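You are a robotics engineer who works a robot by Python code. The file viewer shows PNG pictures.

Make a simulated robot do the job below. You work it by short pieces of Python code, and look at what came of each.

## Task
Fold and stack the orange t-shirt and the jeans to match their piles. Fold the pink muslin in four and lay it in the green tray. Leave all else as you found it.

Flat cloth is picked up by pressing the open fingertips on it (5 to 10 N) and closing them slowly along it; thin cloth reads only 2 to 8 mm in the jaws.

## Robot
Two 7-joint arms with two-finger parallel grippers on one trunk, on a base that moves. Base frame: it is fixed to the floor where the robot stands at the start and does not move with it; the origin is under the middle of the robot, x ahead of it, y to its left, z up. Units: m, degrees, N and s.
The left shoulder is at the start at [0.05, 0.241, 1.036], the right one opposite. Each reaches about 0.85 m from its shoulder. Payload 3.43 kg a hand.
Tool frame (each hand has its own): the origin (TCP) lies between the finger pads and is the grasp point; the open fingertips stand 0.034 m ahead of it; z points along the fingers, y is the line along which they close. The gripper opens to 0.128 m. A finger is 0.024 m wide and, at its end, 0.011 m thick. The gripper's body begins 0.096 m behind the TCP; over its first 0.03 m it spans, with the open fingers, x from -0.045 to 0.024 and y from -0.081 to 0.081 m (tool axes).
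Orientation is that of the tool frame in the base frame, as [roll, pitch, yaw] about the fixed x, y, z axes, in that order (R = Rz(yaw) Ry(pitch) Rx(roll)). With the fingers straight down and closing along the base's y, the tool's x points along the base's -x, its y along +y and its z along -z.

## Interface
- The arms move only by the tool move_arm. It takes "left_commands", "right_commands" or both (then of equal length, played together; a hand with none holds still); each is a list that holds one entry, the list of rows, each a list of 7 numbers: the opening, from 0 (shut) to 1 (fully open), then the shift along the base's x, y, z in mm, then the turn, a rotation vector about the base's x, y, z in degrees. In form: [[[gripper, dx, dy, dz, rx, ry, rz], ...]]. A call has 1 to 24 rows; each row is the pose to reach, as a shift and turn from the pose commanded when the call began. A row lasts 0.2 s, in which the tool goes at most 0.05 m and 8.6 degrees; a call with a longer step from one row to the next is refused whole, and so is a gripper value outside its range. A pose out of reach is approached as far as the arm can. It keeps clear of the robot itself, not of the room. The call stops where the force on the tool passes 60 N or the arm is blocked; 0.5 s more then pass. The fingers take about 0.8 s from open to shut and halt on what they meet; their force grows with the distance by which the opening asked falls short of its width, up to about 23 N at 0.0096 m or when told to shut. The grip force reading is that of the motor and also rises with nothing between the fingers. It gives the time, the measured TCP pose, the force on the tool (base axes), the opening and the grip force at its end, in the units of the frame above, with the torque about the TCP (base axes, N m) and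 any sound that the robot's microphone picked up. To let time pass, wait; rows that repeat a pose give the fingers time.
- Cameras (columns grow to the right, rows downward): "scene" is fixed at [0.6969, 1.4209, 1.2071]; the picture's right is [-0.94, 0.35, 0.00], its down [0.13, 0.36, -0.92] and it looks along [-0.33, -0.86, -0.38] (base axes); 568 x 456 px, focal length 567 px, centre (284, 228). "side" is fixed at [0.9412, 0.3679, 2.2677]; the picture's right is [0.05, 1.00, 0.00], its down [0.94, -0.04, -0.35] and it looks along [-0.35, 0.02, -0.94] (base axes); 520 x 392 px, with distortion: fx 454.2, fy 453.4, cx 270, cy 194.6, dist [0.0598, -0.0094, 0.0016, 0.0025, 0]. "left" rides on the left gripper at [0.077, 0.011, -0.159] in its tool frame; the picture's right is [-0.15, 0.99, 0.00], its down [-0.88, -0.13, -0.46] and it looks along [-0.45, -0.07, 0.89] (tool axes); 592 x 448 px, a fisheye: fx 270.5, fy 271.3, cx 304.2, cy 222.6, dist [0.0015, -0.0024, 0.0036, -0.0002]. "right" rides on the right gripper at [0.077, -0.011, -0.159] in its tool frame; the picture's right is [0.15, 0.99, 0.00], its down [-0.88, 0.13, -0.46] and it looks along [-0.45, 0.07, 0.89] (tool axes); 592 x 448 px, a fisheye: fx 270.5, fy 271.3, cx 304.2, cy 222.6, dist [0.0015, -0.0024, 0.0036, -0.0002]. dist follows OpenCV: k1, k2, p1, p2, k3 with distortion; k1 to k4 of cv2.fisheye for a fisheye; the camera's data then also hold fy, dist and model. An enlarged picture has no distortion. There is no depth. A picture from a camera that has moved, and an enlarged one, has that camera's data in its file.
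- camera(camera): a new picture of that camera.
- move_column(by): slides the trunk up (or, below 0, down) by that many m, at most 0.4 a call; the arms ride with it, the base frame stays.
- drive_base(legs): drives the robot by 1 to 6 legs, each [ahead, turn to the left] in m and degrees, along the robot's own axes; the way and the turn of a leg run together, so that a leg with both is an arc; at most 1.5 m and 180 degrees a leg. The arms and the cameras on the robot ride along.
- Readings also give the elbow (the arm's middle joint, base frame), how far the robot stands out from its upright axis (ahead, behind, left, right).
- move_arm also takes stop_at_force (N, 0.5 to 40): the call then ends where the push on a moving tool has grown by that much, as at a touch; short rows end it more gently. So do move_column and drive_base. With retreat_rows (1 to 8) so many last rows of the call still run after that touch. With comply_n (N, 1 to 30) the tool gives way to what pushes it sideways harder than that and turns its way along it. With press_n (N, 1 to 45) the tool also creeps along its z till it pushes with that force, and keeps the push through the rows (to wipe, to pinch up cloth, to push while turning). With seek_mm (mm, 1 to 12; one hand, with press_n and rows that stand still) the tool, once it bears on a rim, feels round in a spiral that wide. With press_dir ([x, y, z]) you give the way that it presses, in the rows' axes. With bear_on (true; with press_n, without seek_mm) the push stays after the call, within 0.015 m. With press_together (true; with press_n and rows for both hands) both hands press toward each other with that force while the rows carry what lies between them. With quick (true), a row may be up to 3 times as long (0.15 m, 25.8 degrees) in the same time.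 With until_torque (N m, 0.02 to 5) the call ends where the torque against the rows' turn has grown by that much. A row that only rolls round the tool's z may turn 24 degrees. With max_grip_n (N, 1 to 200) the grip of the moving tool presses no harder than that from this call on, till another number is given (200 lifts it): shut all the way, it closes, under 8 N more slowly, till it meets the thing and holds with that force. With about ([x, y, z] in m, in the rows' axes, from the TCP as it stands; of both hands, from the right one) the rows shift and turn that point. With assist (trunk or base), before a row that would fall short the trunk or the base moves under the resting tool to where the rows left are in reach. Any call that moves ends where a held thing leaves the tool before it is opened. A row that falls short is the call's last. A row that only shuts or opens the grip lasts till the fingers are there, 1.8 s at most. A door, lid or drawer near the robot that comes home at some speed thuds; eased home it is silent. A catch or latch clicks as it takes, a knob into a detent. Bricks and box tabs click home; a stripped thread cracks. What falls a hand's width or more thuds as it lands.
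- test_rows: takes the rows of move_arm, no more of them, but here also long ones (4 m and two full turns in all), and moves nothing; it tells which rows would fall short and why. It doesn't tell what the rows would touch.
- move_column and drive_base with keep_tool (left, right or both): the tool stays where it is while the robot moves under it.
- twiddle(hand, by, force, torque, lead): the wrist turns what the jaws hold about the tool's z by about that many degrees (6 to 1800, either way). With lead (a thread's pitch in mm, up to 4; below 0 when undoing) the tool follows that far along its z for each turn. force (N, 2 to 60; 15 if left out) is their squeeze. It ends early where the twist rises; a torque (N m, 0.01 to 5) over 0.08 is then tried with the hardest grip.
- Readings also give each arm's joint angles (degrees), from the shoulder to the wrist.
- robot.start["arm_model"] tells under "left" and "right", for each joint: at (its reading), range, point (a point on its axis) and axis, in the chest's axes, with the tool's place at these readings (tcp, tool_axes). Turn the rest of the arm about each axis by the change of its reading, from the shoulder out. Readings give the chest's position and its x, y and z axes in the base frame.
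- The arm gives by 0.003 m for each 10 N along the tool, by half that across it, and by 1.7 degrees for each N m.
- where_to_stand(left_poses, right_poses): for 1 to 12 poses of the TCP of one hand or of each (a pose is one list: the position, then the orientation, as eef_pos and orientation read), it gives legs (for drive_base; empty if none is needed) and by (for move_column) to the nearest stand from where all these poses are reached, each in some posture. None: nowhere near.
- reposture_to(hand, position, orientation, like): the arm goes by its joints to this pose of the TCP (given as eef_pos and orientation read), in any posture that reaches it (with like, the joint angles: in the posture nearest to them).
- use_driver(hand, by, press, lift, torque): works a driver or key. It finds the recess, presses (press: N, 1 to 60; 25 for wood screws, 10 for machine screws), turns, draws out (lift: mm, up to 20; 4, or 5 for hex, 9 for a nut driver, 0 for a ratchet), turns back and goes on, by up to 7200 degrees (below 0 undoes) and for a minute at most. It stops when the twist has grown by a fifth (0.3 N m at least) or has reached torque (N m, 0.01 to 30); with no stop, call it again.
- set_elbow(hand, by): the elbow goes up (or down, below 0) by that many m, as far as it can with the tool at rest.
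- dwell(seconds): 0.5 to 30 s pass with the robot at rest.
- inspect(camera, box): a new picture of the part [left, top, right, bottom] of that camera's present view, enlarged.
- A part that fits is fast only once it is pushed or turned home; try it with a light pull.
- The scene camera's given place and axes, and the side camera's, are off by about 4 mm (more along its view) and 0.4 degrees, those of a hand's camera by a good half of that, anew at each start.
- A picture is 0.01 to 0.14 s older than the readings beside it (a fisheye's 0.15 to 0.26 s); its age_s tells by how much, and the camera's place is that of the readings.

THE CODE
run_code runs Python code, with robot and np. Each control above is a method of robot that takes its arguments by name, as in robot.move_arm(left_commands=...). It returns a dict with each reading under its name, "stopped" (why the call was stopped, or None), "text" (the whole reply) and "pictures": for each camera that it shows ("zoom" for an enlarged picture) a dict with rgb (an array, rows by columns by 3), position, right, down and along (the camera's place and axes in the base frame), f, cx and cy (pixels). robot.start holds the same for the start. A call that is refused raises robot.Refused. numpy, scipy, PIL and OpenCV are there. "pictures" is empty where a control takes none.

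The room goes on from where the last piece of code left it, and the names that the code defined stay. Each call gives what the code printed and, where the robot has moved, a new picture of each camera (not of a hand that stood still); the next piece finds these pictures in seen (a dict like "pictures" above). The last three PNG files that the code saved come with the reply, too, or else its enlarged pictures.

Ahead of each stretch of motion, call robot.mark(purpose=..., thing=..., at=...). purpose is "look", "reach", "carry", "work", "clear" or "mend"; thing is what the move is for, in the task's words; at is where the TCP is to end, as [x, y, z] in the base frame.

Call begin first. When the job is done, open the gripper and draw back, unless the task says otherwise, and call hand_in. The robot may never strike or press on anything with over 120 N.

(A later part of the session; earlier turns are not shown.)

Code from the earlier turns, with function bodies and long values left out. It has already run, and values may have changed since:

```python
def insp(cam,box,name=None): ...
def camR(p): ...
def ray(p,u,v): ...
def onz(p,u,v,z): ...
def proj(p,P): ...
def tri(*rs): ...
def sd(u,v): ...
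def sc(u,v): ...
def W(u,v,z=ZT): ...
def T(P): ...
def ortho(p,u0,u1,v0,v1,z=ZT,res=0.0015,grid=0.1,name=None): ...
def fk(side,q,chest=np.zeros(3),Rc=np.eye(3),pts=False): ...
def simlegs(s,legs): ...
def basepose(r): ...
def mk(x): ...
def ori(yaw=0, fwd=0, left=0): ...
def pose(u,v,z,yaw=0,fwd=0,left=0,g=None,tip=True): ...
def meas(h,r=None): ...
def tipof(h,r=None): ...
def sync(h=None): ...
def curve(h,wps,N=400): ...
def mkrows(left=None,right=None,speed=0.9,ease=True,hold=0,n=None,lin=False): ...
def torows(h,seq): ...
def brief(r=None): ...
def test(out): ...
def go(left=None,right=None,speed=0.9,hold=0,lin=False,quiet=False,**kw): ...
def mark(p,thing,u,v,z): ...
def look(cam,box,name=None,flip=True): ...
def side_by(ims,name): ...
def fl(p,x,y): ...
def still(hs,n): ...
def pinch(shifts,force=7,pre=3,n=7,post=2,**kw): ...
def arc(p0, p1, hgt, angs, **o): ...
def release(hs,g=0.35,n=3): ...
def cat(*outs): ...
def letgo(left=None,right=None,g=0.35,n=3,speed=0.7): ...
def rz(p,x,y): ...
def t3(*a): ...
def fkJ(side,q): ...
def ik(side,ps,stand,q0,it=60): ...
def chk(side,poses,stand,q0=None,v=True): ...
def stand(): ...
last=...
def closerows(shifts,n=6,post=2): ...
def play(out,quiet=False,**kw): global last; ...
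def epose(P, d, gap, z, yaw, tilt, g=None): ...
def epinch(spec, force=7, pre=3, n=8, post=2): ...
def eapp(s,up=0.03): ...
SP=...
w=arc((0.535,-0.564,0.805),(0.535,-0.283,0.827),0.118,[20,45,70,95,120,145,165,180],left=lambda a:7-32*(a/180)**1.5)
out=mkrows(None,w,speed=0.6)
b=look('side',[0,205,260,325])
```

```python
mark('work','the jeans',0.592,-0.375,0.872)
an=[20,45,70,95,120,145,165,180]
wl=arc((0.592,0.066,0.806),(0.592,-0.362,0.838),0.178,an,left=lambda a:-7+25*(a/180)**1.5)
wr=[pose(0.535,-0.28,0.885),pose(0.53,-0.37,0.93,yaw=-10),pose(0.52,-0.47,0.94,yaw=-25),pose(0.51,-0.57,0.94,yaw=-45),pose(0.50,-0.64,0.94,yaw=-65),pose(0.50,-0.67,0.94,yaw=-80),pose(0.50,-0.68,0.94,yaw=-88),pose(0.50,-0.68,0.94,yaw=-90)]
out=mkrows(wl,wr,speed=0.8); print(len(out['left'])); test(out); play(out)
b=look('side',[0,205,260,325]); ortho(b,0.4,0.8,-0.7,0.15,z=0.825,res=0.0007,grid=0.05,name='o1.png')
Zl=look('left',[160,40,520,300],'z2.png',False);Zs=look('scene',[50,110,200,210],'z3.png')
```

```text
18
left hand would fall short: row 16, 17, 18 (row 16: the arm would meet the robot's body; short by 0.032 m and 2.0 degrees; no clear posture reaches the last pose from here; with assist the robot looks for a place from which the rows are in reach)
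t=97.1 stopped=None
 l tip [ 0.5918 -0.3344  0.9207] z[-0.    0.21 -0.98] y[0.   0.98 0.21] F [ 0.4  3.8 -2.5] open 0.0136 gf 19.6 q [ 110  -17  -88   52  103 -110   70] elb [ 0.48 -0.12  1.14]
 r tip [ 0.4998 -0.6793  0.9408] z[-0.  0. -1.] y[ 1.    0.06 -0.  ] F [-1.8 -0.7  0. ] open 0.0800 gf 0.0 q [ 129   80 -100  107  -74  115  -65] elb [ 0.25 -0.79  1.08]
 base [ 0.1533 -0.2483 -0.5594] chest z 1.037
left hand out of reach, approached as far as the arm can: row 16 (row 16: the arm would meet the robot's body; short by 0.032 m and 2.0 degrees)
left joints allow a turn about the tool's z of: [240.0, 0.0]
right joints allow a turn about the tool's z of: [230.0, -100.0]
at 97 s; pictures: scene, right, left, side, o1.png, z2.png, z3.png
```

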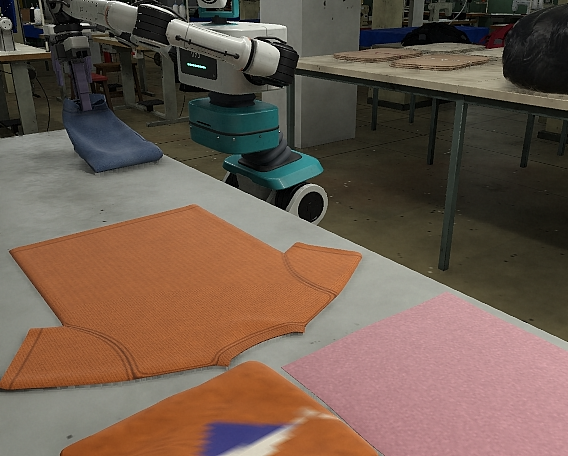

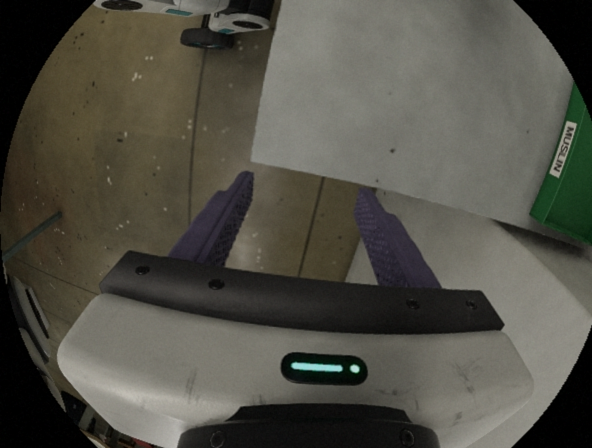

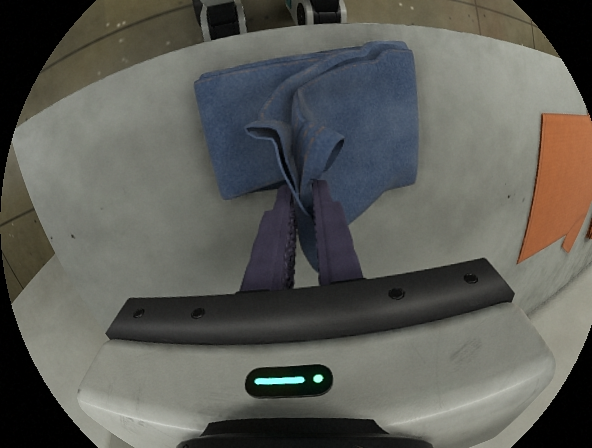

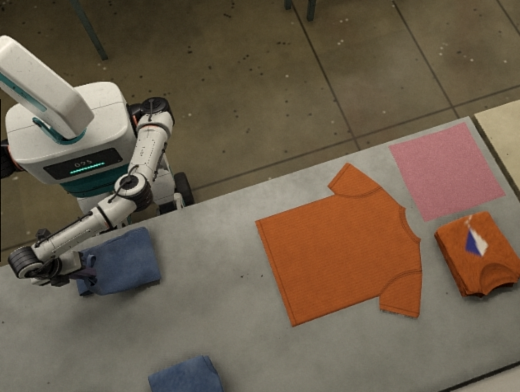

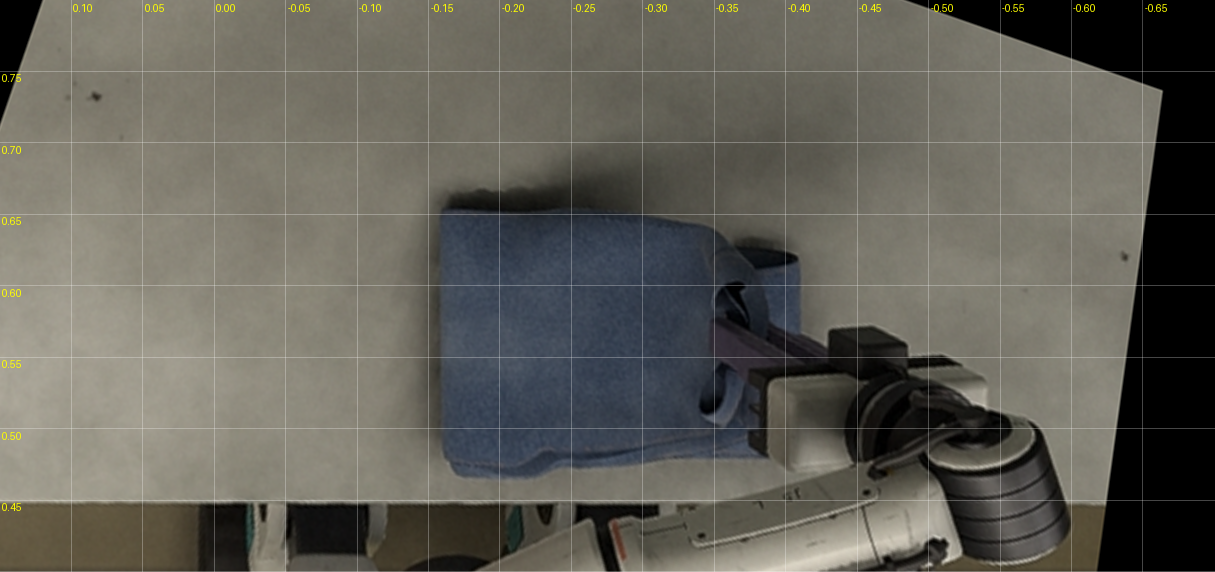

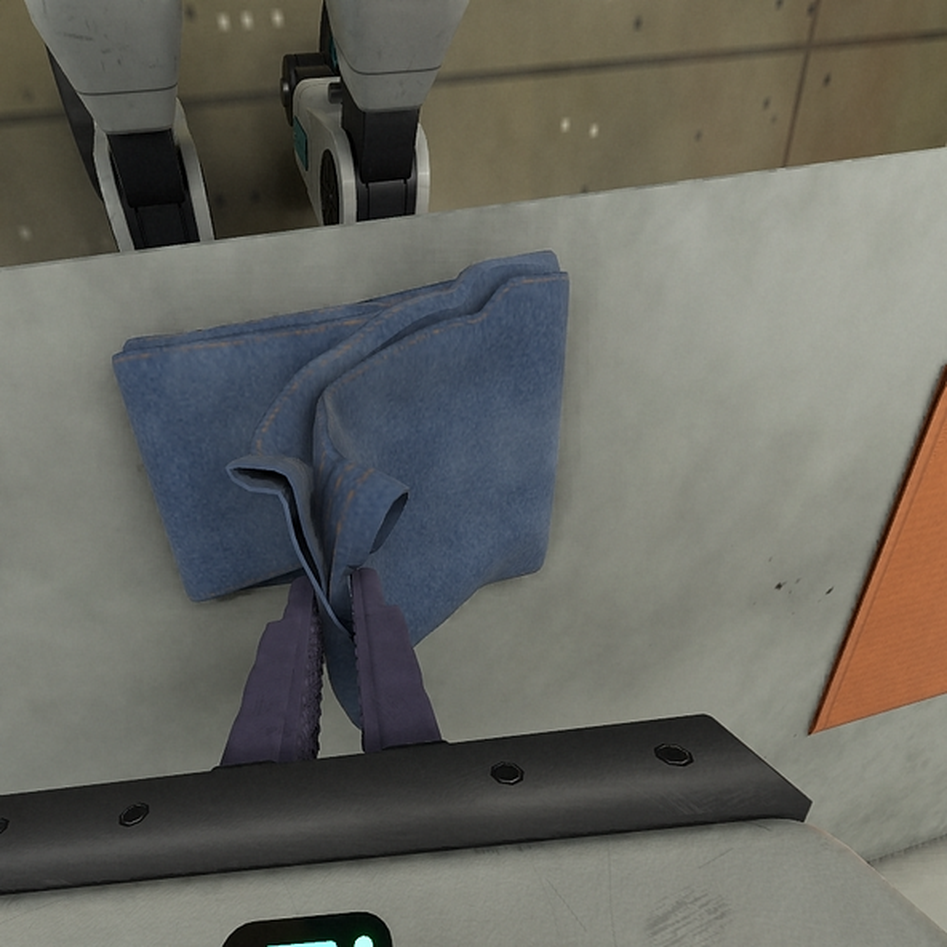

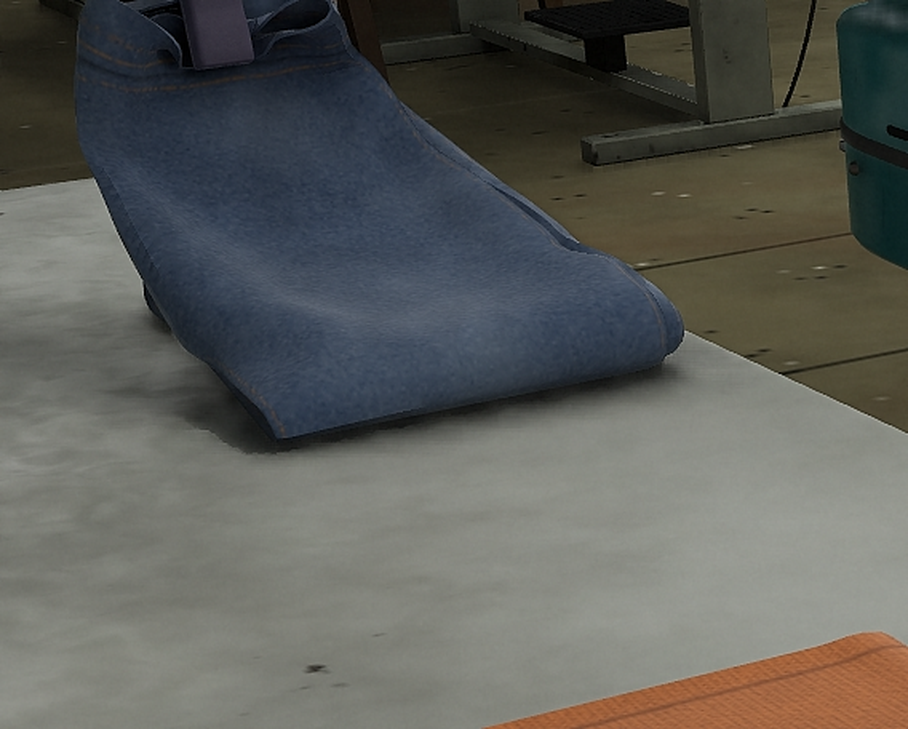

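```python
def ok(out):
    r=test(out)
    assert 'every row is in reach' in r['text']
    return out
sync()
mark('work','the jeans',0.592,-0.36,0.872)
play(ok(mkrows([pose(0.592,-0.35,0.885,left=6),pose(0.592,-0.360,0.842,left=2)],speed=0.5)))
Zl=look('left',[160,40,520,300],'z1.png',False)
mark('clear','the jeans',0.592,-0.375,0.88)
play(ok(mkrows([pose(0.592,-0.368,0.845,left=-2,g=0.04/.128),pose(0.592,-0.378,0.85,left=-6,g=0.09/.128)],speed=0.4,hold=2)))
Zl=look('left',[160,40,520,300],'z2.png',False);Zs=look('scene',[55,110,175,185],'z3.png')
```

```text
every row is in reach
t=98.5 stopped=None
 l tip [ 0.5919 -0.3606  0.8415] z[ 0.    0.04 -1.  ] y[0.   1.   0.04] F [2.1 1.8 0.7] open 0.0136 gf 20.0 q [103 -10 -93  66 103 -93  76] elb [ 0.5  -0.08  1.1 ]
 r tip [ 0.4998 -0.6794  0.9401] z[-0.  0. -1.] y[ 1.    0.06 -0.  ] F [-1.5 -0.1  0. ] open 0.0800 gf 0.1 q [ 129   80 -100  107  -74  115  -65] elb [ 0.26 -0.79  1.08]
 base [ 0.1533 -0.2485 -0.5649] chest z 1.036
left joints allow a turn about the tool's z of: [240.0, -100.0]
every row is in reach
t=99.9 stopped=None
 l tip [ 0.5923 -0.3786  0.8501] z[ 0.01 -0.1  -0.99] y[ 0.    0.99 -0.1 ] F [ 0.8  0.2 -0.7] open 0.0902 gf 0.1 q [102  -6 -90  70 102 -87  77] elb [ 0.5  -0.06  1.1 ]
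 r tip [ 0.4999 -0.6793  0.9401] z[-0.  0. -1.] y[ 1.    0.06 -0.  ] F [-1.5 -0.1  0. ] open 0.0800 gf 0.0 q [ 129   80 -100  107  -74  115  -65] elb [ 0.26 -0.79  1.08]
 base [ 0.1534 -0.2485 -0.5649] chest z 1.036
left joints allow a turn about the tool's z of: [250.0, -100.0]
at 100 s; pictures: scene, left, side, z1.png, z2.png, z3.png
```

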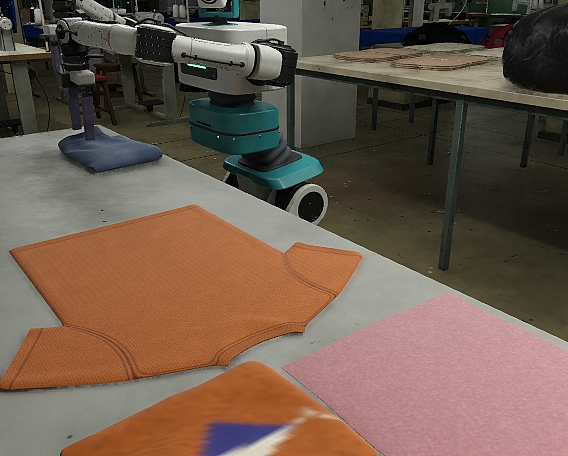

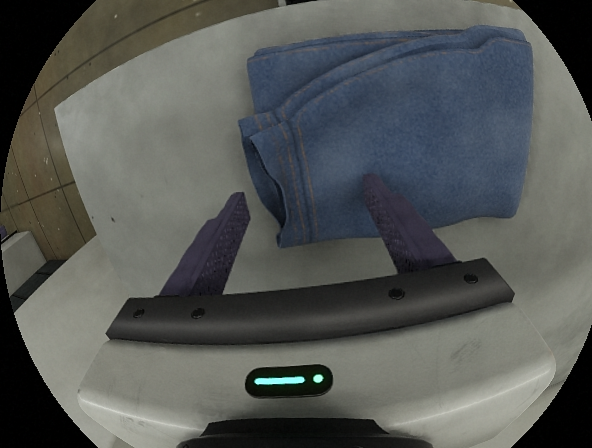

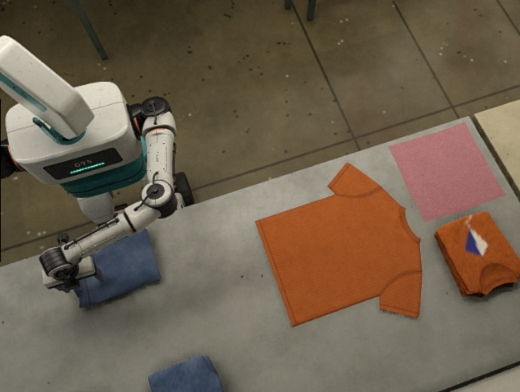

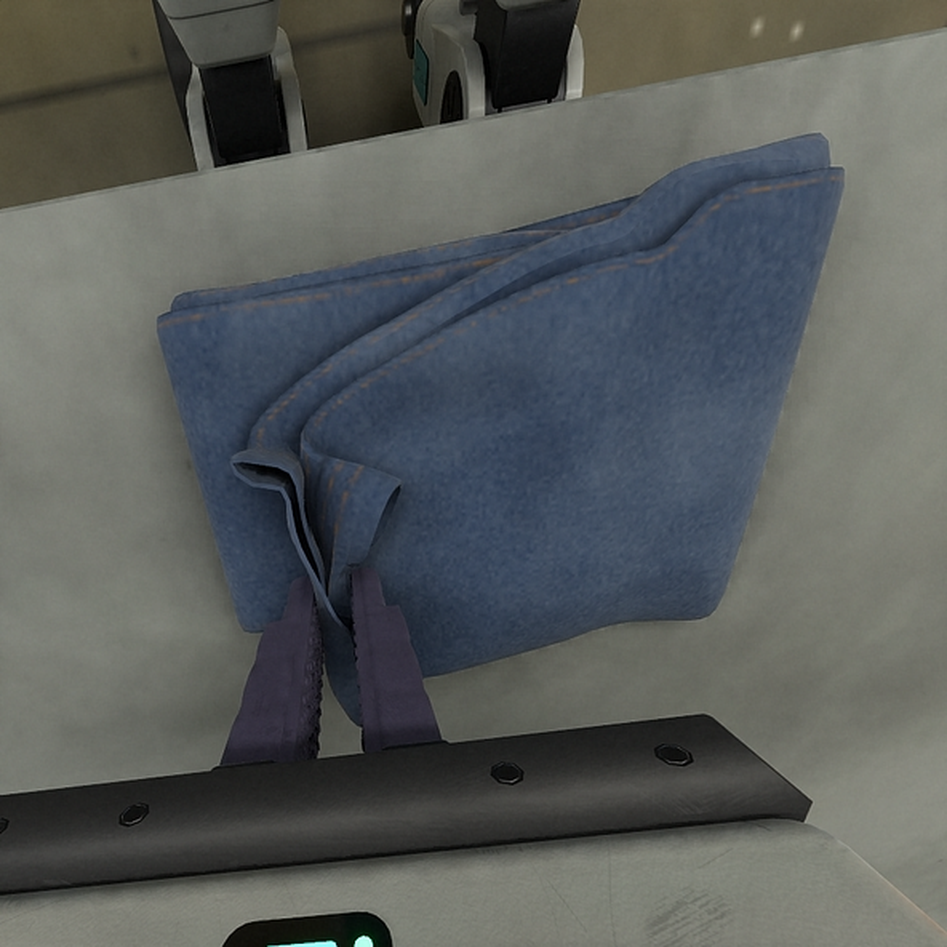

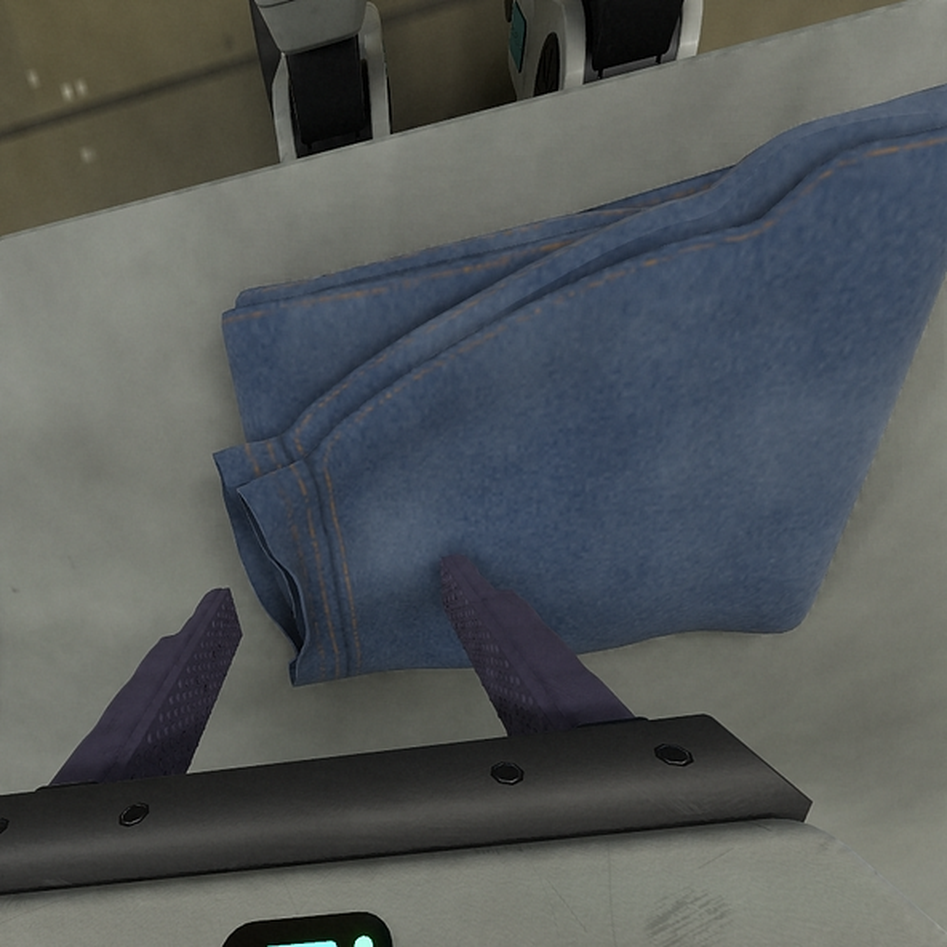

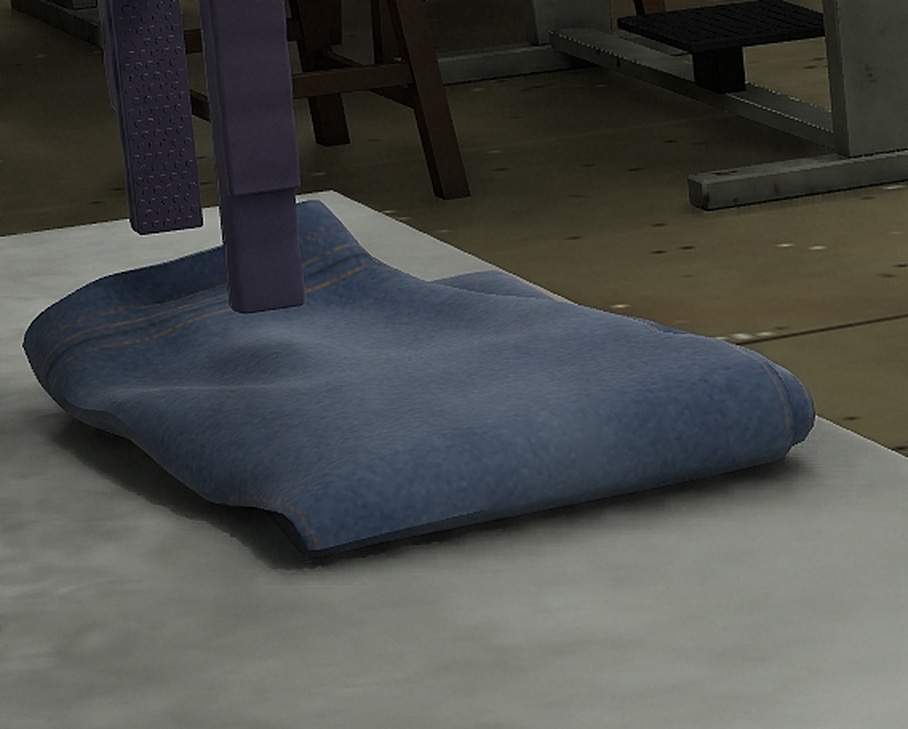

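```python
ortho(Zl,0.44,0.70,-0.46,-0.13,z=0.825,res=0.0004,grid=0.02,name='o1.png')
for y0 in (0,-180):
    print('yaw0',y0)
    qs=last['right_joint angles']
    for ps in [pose(0.53,-0.55,0.92,yaw=(y0-90)/2),pose(0.572,-0.385,0.81,yaw=y0,left=12),pose(0.572,-0.37,0.81,yaw=y0,left=22),pose(0.572,-0.30,1.08,yaw=y0,left=0)]:
        qs,e,m,el=ik('right',ps,stand(),qs); print('  ',np.round(qs),round(e,3),round(m))
    for st in [(0.235,-0.2,45,1.036),(0.235,-0.15,55,1.036),(0.235,-0.2,45,1.12)]:
        print(st); q=qs
        chk('right',[pose(0.75,-0.2,1.1,yaw=y0+70,fwd=10),pose(0.94,-0.165,1.07,yaw=y0+90,fwd=20),pose(1.03,-0.165,0.98,yaw=y0+90,fwd=28),pose(1.107,-0.165,0.86,yaw=y0+90,fwd=25)],st,q0=q)
```

```text
yaw0 0
   [ 126.   64. -103.  114.  -68.  101.  -85.] 0.0 14
   [ 105.   46. -101.  112.  -75.   75. -117.] 0.0 32
   [ 100.   51.  -97.  112.  -73.   69. -122.] 0.0 32
   [ 141.   11. -108.   70.  -41.  102. -124.] 0.0 13
(0.235, -0.2, 45, 1.036)
   r [ 163   54 -123   95  -59  115 -171] err 0 margin 0 [ 0.66 -0.46  1.22]
   r [ 141   56 -114   88  -89  103 -172] err 140 margin 0 [ 0.7  -0.42  1.18]
   r [ 147   51 -147   90  -96   70 -172] err 122 margin 0 [ 0.69 -0.41  1.2 ]
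   r [ 128   51 -147   78 -101   53 -172] err 127 margin 0 [ 0.73 -0.38  1.15]
(0.235, -0.15, 55, 1.036)
   r [ 170   71 -122  103  -63  115 -163] err 111 margin 0 [ 0.71 -0.39  1.15]
   r [ 170   71 -136   97  -91  112 -172] err 148 margin 0 [ 0.72 -0.39  1.15]
   r [ 164   74 -147   96 -108   92 -172] err 154 margin 0 [ 0.73 -0.38  1.12]
   r [ 141   75 -147   84 -114   68 -172] err 154 margin 0 [ 0.74 -0.36  1.1 ]
(0.235, -0.2, 45, 1.12)
   r [ 149   66 -112  110  -67  112 -163] err 0 margin 3 [ 0.69 -0.47  1.24]
   r [ 146   58 -132   97  -89   89 -172] err 116 margin 0 [ 0.7  -0.44  1.26]
   r [ 139   54 -147   92 -101   64 -172] err 96 margin 0 [ 0.71 -0.41  1.25]
   r [ 117   50 -147   75 -105   45 -172] err 104 margin 0 [ 0.74 -0.36  1.2 ]
yaw0 -180
   [ 126.   64. -103.  114.  -68.  102.    5.] 0.0 13
   [ 108.   45. -105.  112.  -73.   73.   62.] 0.0 32
   [ 102.   51. -100.  113.  -72.   68.   57.] 0.0 31
   [ 141.   11. -108.   70.  -41.  102.   56.] 0.0 13
(0.235, -0.2, 45, 1.036)
   r [ 163   54 -123   95  -59  115    9] err 0 margin 0 [ 0.66 -0.46  1.22]
   r [ 141   50 -118   69  -83  103  -35] err 0 margin 12 [ 0.7  -0.39  1.2 ]
   r [ 125   56 -111   69  -98   88  -36] err 0 margin 27 [ 0.73 -0.4   1.14]
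   r [ 104   48 -105   43  -97   74  -49] err 0 margin 41 [ 0.75 -0.34  1.08]
(0.235, -0.15, 55, 1.036)
   r [ 170   71 -122  103  -63  115   17] err 111 margin 0 [ 0.71 -0.39  1.15]
   r [ 162   71 -126   81  -93  115  -36] err 0 margin 0 [ 0.72 -0.37  1.14]
   r [ 127   81  -99   82 -111  101  -41] err 0 margin 14 [ 0.74 -0.37  1.08]
   r [ 109   76 -101   63 -106   79  -49] err 0 margin 36 [ 0.76 -0.34  1.06]
(0.235, -0.2, 45, 1.12)
   r [ 152   65 -116  110  -66  111   16] err 0 margin 4 [ 0.69 -0.48  1.25]
   r [ 133   59 -115   82  -89   97  -27] err 0 margin 18 [ 0.72 -0.42  1.23]
   r [ 115   61 -109   77 -103   82  -30] err 0 margin 33 [ 0.74 -0.41  1.18]
   r [  94   50 -103   46  -99   66  -45] err 0 margin 44 [ 0.75 -0.34  1.13]
at 100 s; pictures: o1.png
```

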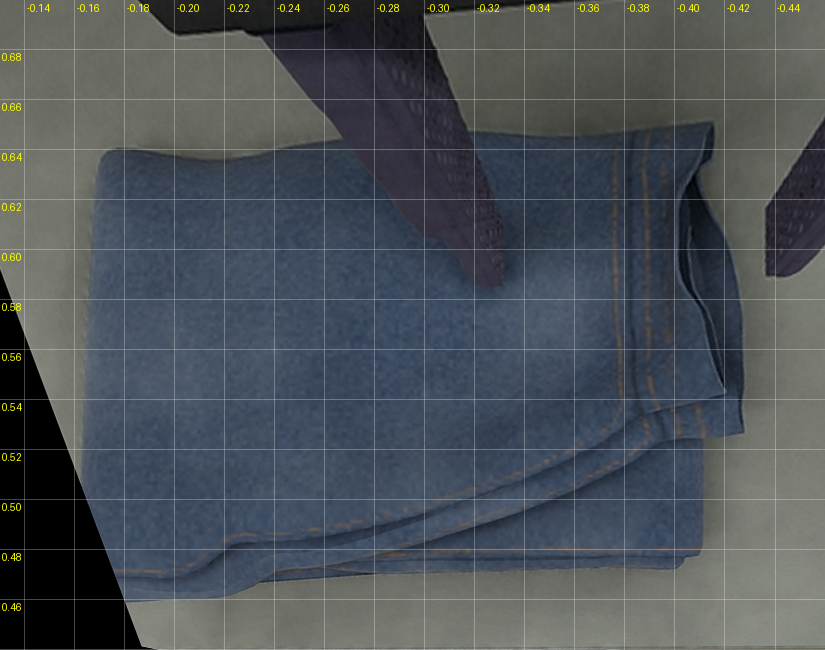

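```python
SP={'right':dict(P=(0.570,-0.350),d=(0,1),gap=0.082,end=0.03,z=0.822,yaw=-180,t0=10,t1=19)}
mark('reach','the jeans',0.570,-0.397,0.848)
wl=[pose(0.585,-0.35,0.91),pose(0.54,-0.12,0.95),pose(0.50,0.03,0.95),pose(0.49,0.05,0.95)]
wr=[pose(0.505,-0.67,0.94,yaw=-105),pose(0.54,-0.56,0.92,yaw=-150,left=5)]+eapp(SP['right'],0.045)
play(ok(mkrows(wl,wr,speed=0.85)),quiet=True)
play(still(['right'],4),press_n=8)
Zr=look('right',[160,40,480,300],'z2.png',False);Zs=look('scene',[45,110,175,185],'z3.png')
```

```text
every row is in reach
t=105.6 stopped=None
 l tip [0.4899 0.0493 0.9495] z[ 0.01  0.   -1.  ] y[-0.  1.  0.] F [2.4 1.3 1.8] open 0.0902 gf 0.1 q [ 116   68  -82  120  115 -112   58] elb [0.33 0.27 1.1 ]
 r tip [ 0.5697 -0.3895  0.8097] z[-0.01  0.18 -0.98] y[ 0.01 -0.98 -0.18] F [-1.3 -1.1  3.4] open 0.0800 gf 0.1 q [ 112   44 -110  112  -71   72   61] elb [ 0.42 -0.69  1.12]
 base [ 0.1532 -0.2485 -0.5649] chest z 1.036
right joints allow a turn about the tool's z of: [130.0, -230.0]
at 106 s; pictures: scene, right, left, side, z2.png, z3.png
```

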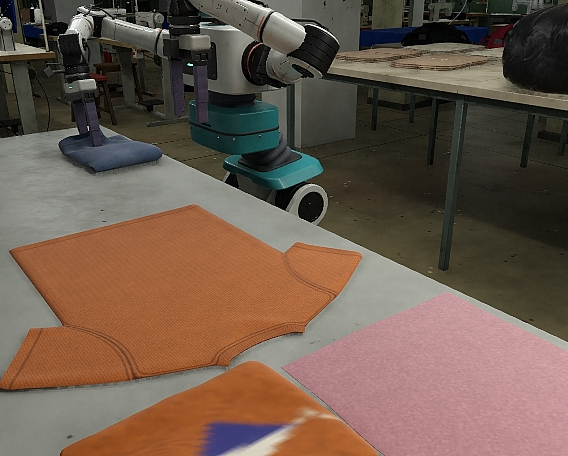

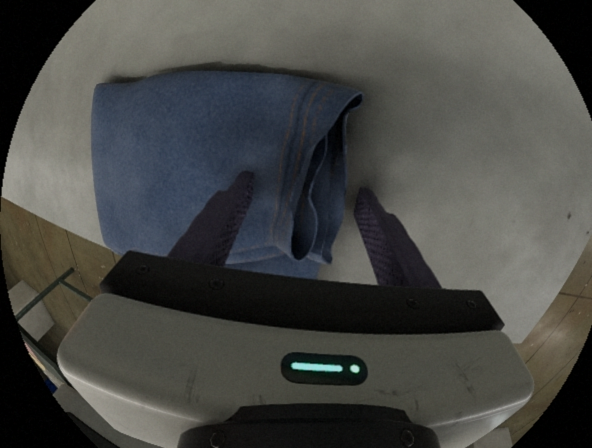

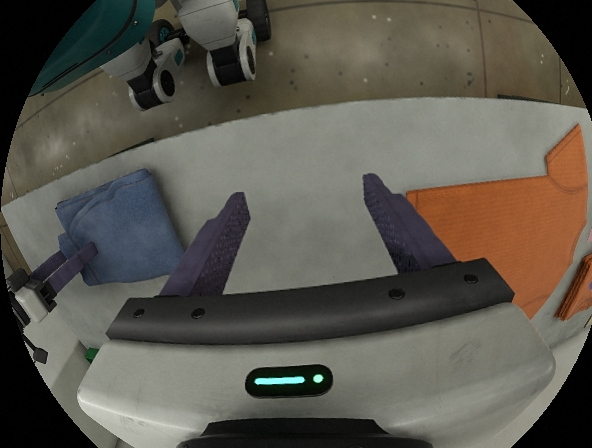

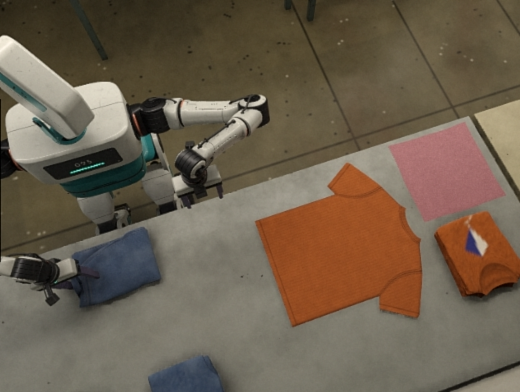

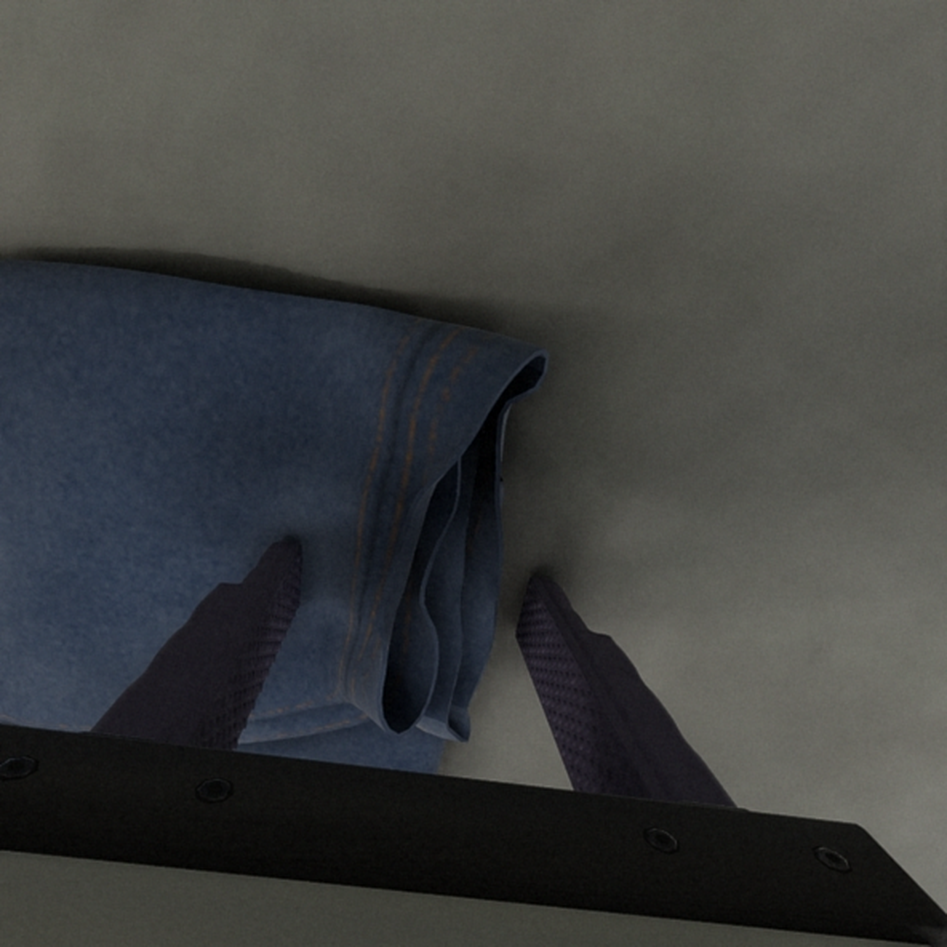

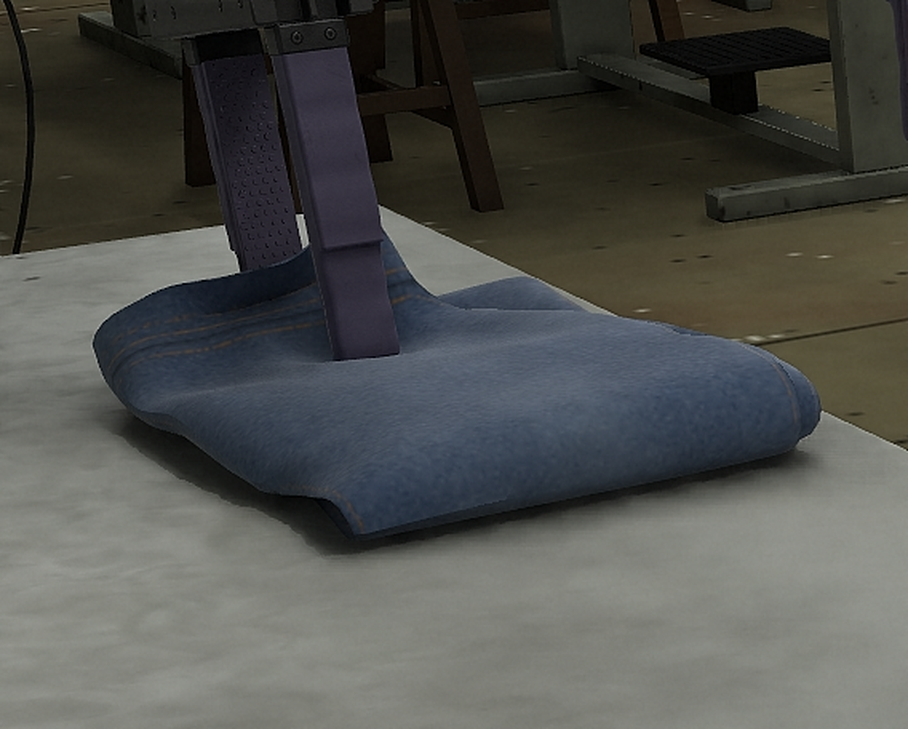

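```python
SP['right']['t1']=17
epinch(SP,force=9,pre=2,n=10,post=3)
Zr=look('right',[180,60,440,300],'z2.png',False);Zs=look('scene',[45,110,175,185],'z3.png'); Zl=look('left',[20,160,200,310],'z1.png',False)
```

```text
t=109.0 stopped=None
 l tip [0.4896 0.0493 0.9496] z[ 0.01  0.   -1.  ] y[-0.  1.  0.] F [2.6 1.8 0.7] open 0.0902 gf 0.1 q [ 116   68  -82  120  115 -112   58] elb [0.33 0.27 1.1 ]
 r tip [ 0.5707 -0.3632  0.8131] z[-0.    0.29 -0.96] y[ 0.   -0.96 -0.29] F [-1.4 -2.5  9.4] open 0.0224 gf 21.2 q [ 110   45 -108  112  -70   67   61] elb [ 0.42 -0.7   1.11]
 base [ 0.1528 -0.2485 -0.5649] chest z 1.036
right joints allow a turn about the tool's z of: [130.0, -230.0]
at 110 s; pictures: scene, right, side, z2.png, z3.png, z1.png
```

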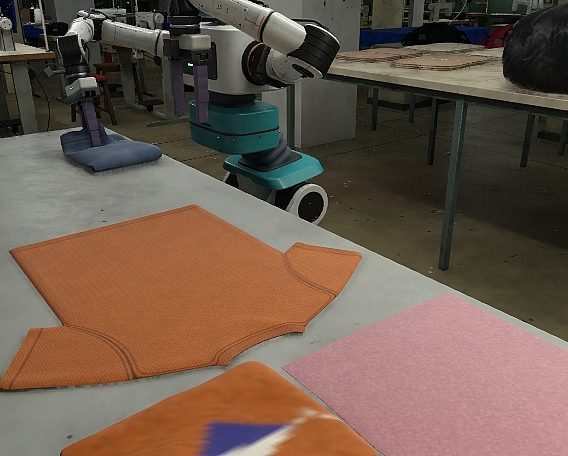

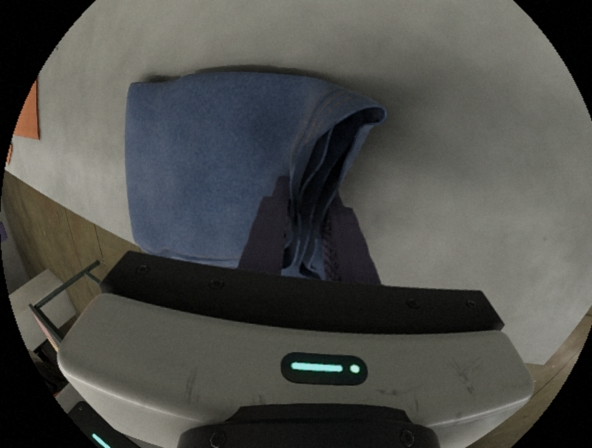

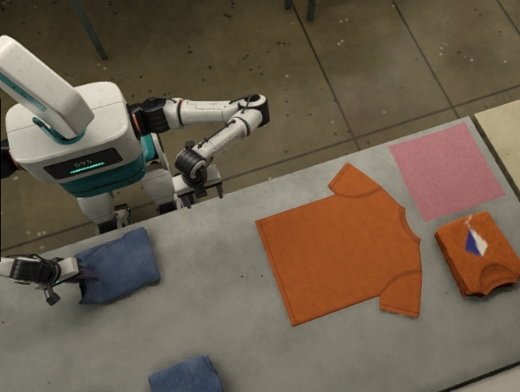

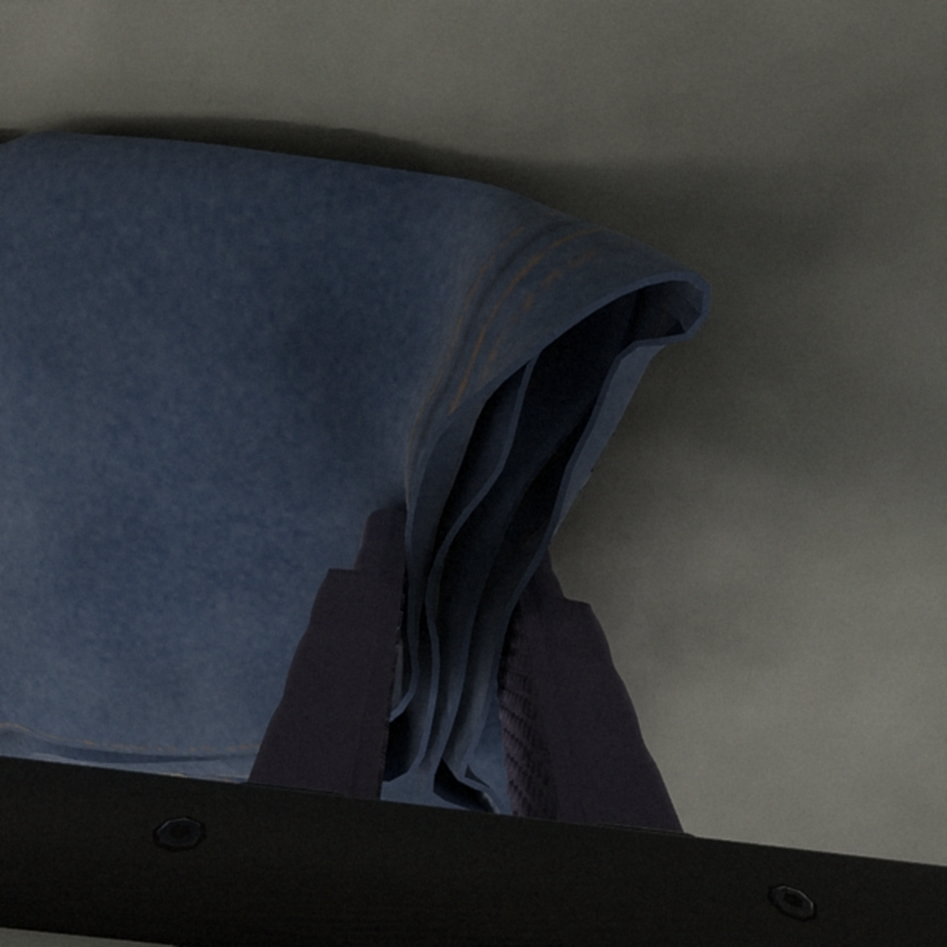

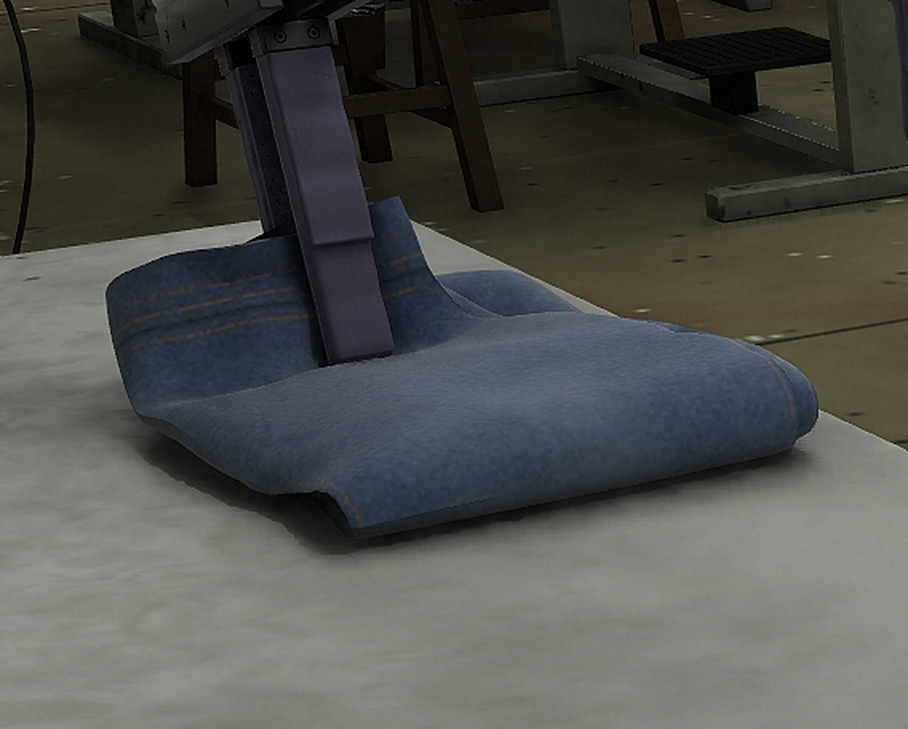

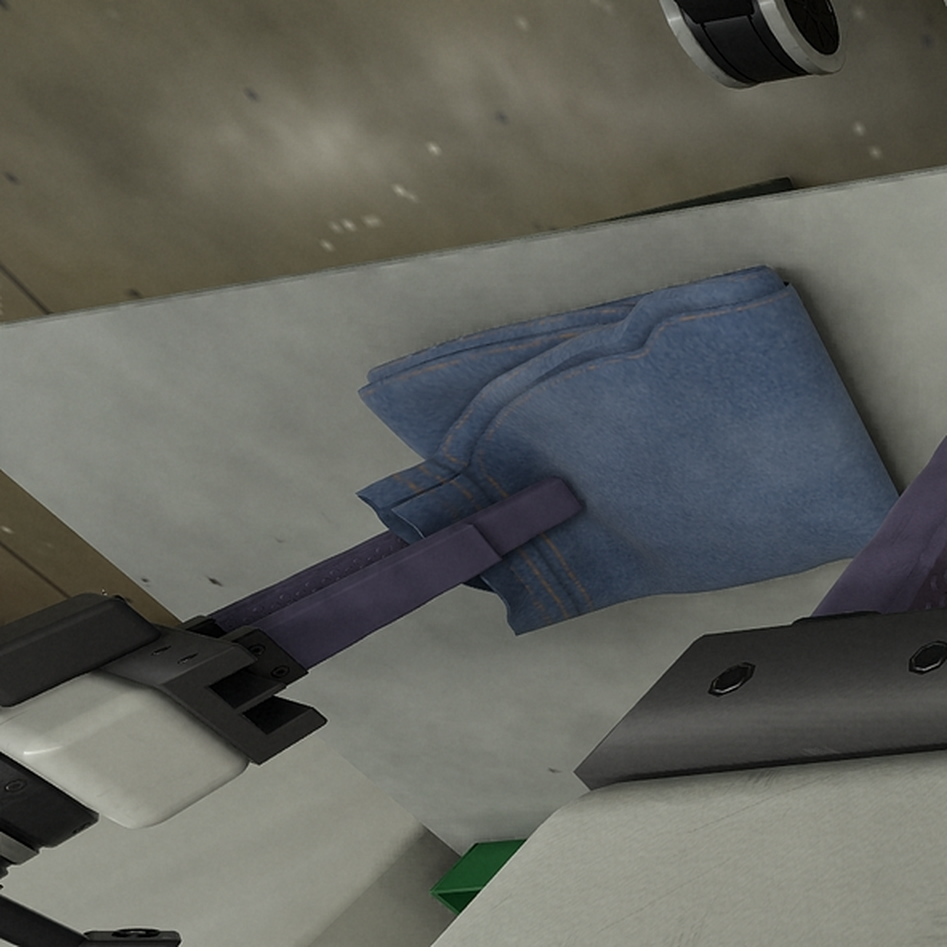

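```python
mark('carry','the jeans',1.10,-0.155,0.90)
play(ok(mkrows(None,[pose(0.571,-0.360,0.86,yaw=-180,left=15),pose(0.573,-0.37,0.92,yaw=-178,left=10)],speed=0.5)))
Zr=look('right',[60,40,440,330],'z2.png',False);Zs=look('scene',[40,70,175,185],'z3.png'); Zl=look('left',[10,160,200,330],'z1.png',False)
```

```text
every row is in reach
t=111.7 stopped=None
 l tip [0.4901 0.0492 0.9498] z[ 0.01  0.   -1.  ] y[-0.  1.  0.] F [ 2.2  1.8 -0.6] open 0.0902 gf 0.1 q [ 116   68  -82  120  116 -112   58] elb [0.33 0.27 1.1 ]
 r tip [ 0.5717 -0.3709  0.9208] z[-0.01  0.18 -0.98] y[ 0.04 -0.98 -0.18] F [-0.5 -0.6 -2.5] open 0.0202 gf 22.0 q [ 121   40 -102  104  -60   84   60] elb [ 0.42 -0.67  1.16]
 base [ 0.1535 -0.2485 -0.5649] chest z 1.036
right joints allow a turn about the tool's z of: [140.0, -240.0]
at 112 s; pictures: scene, right, side, z2.png, z3.png, z1.png
```

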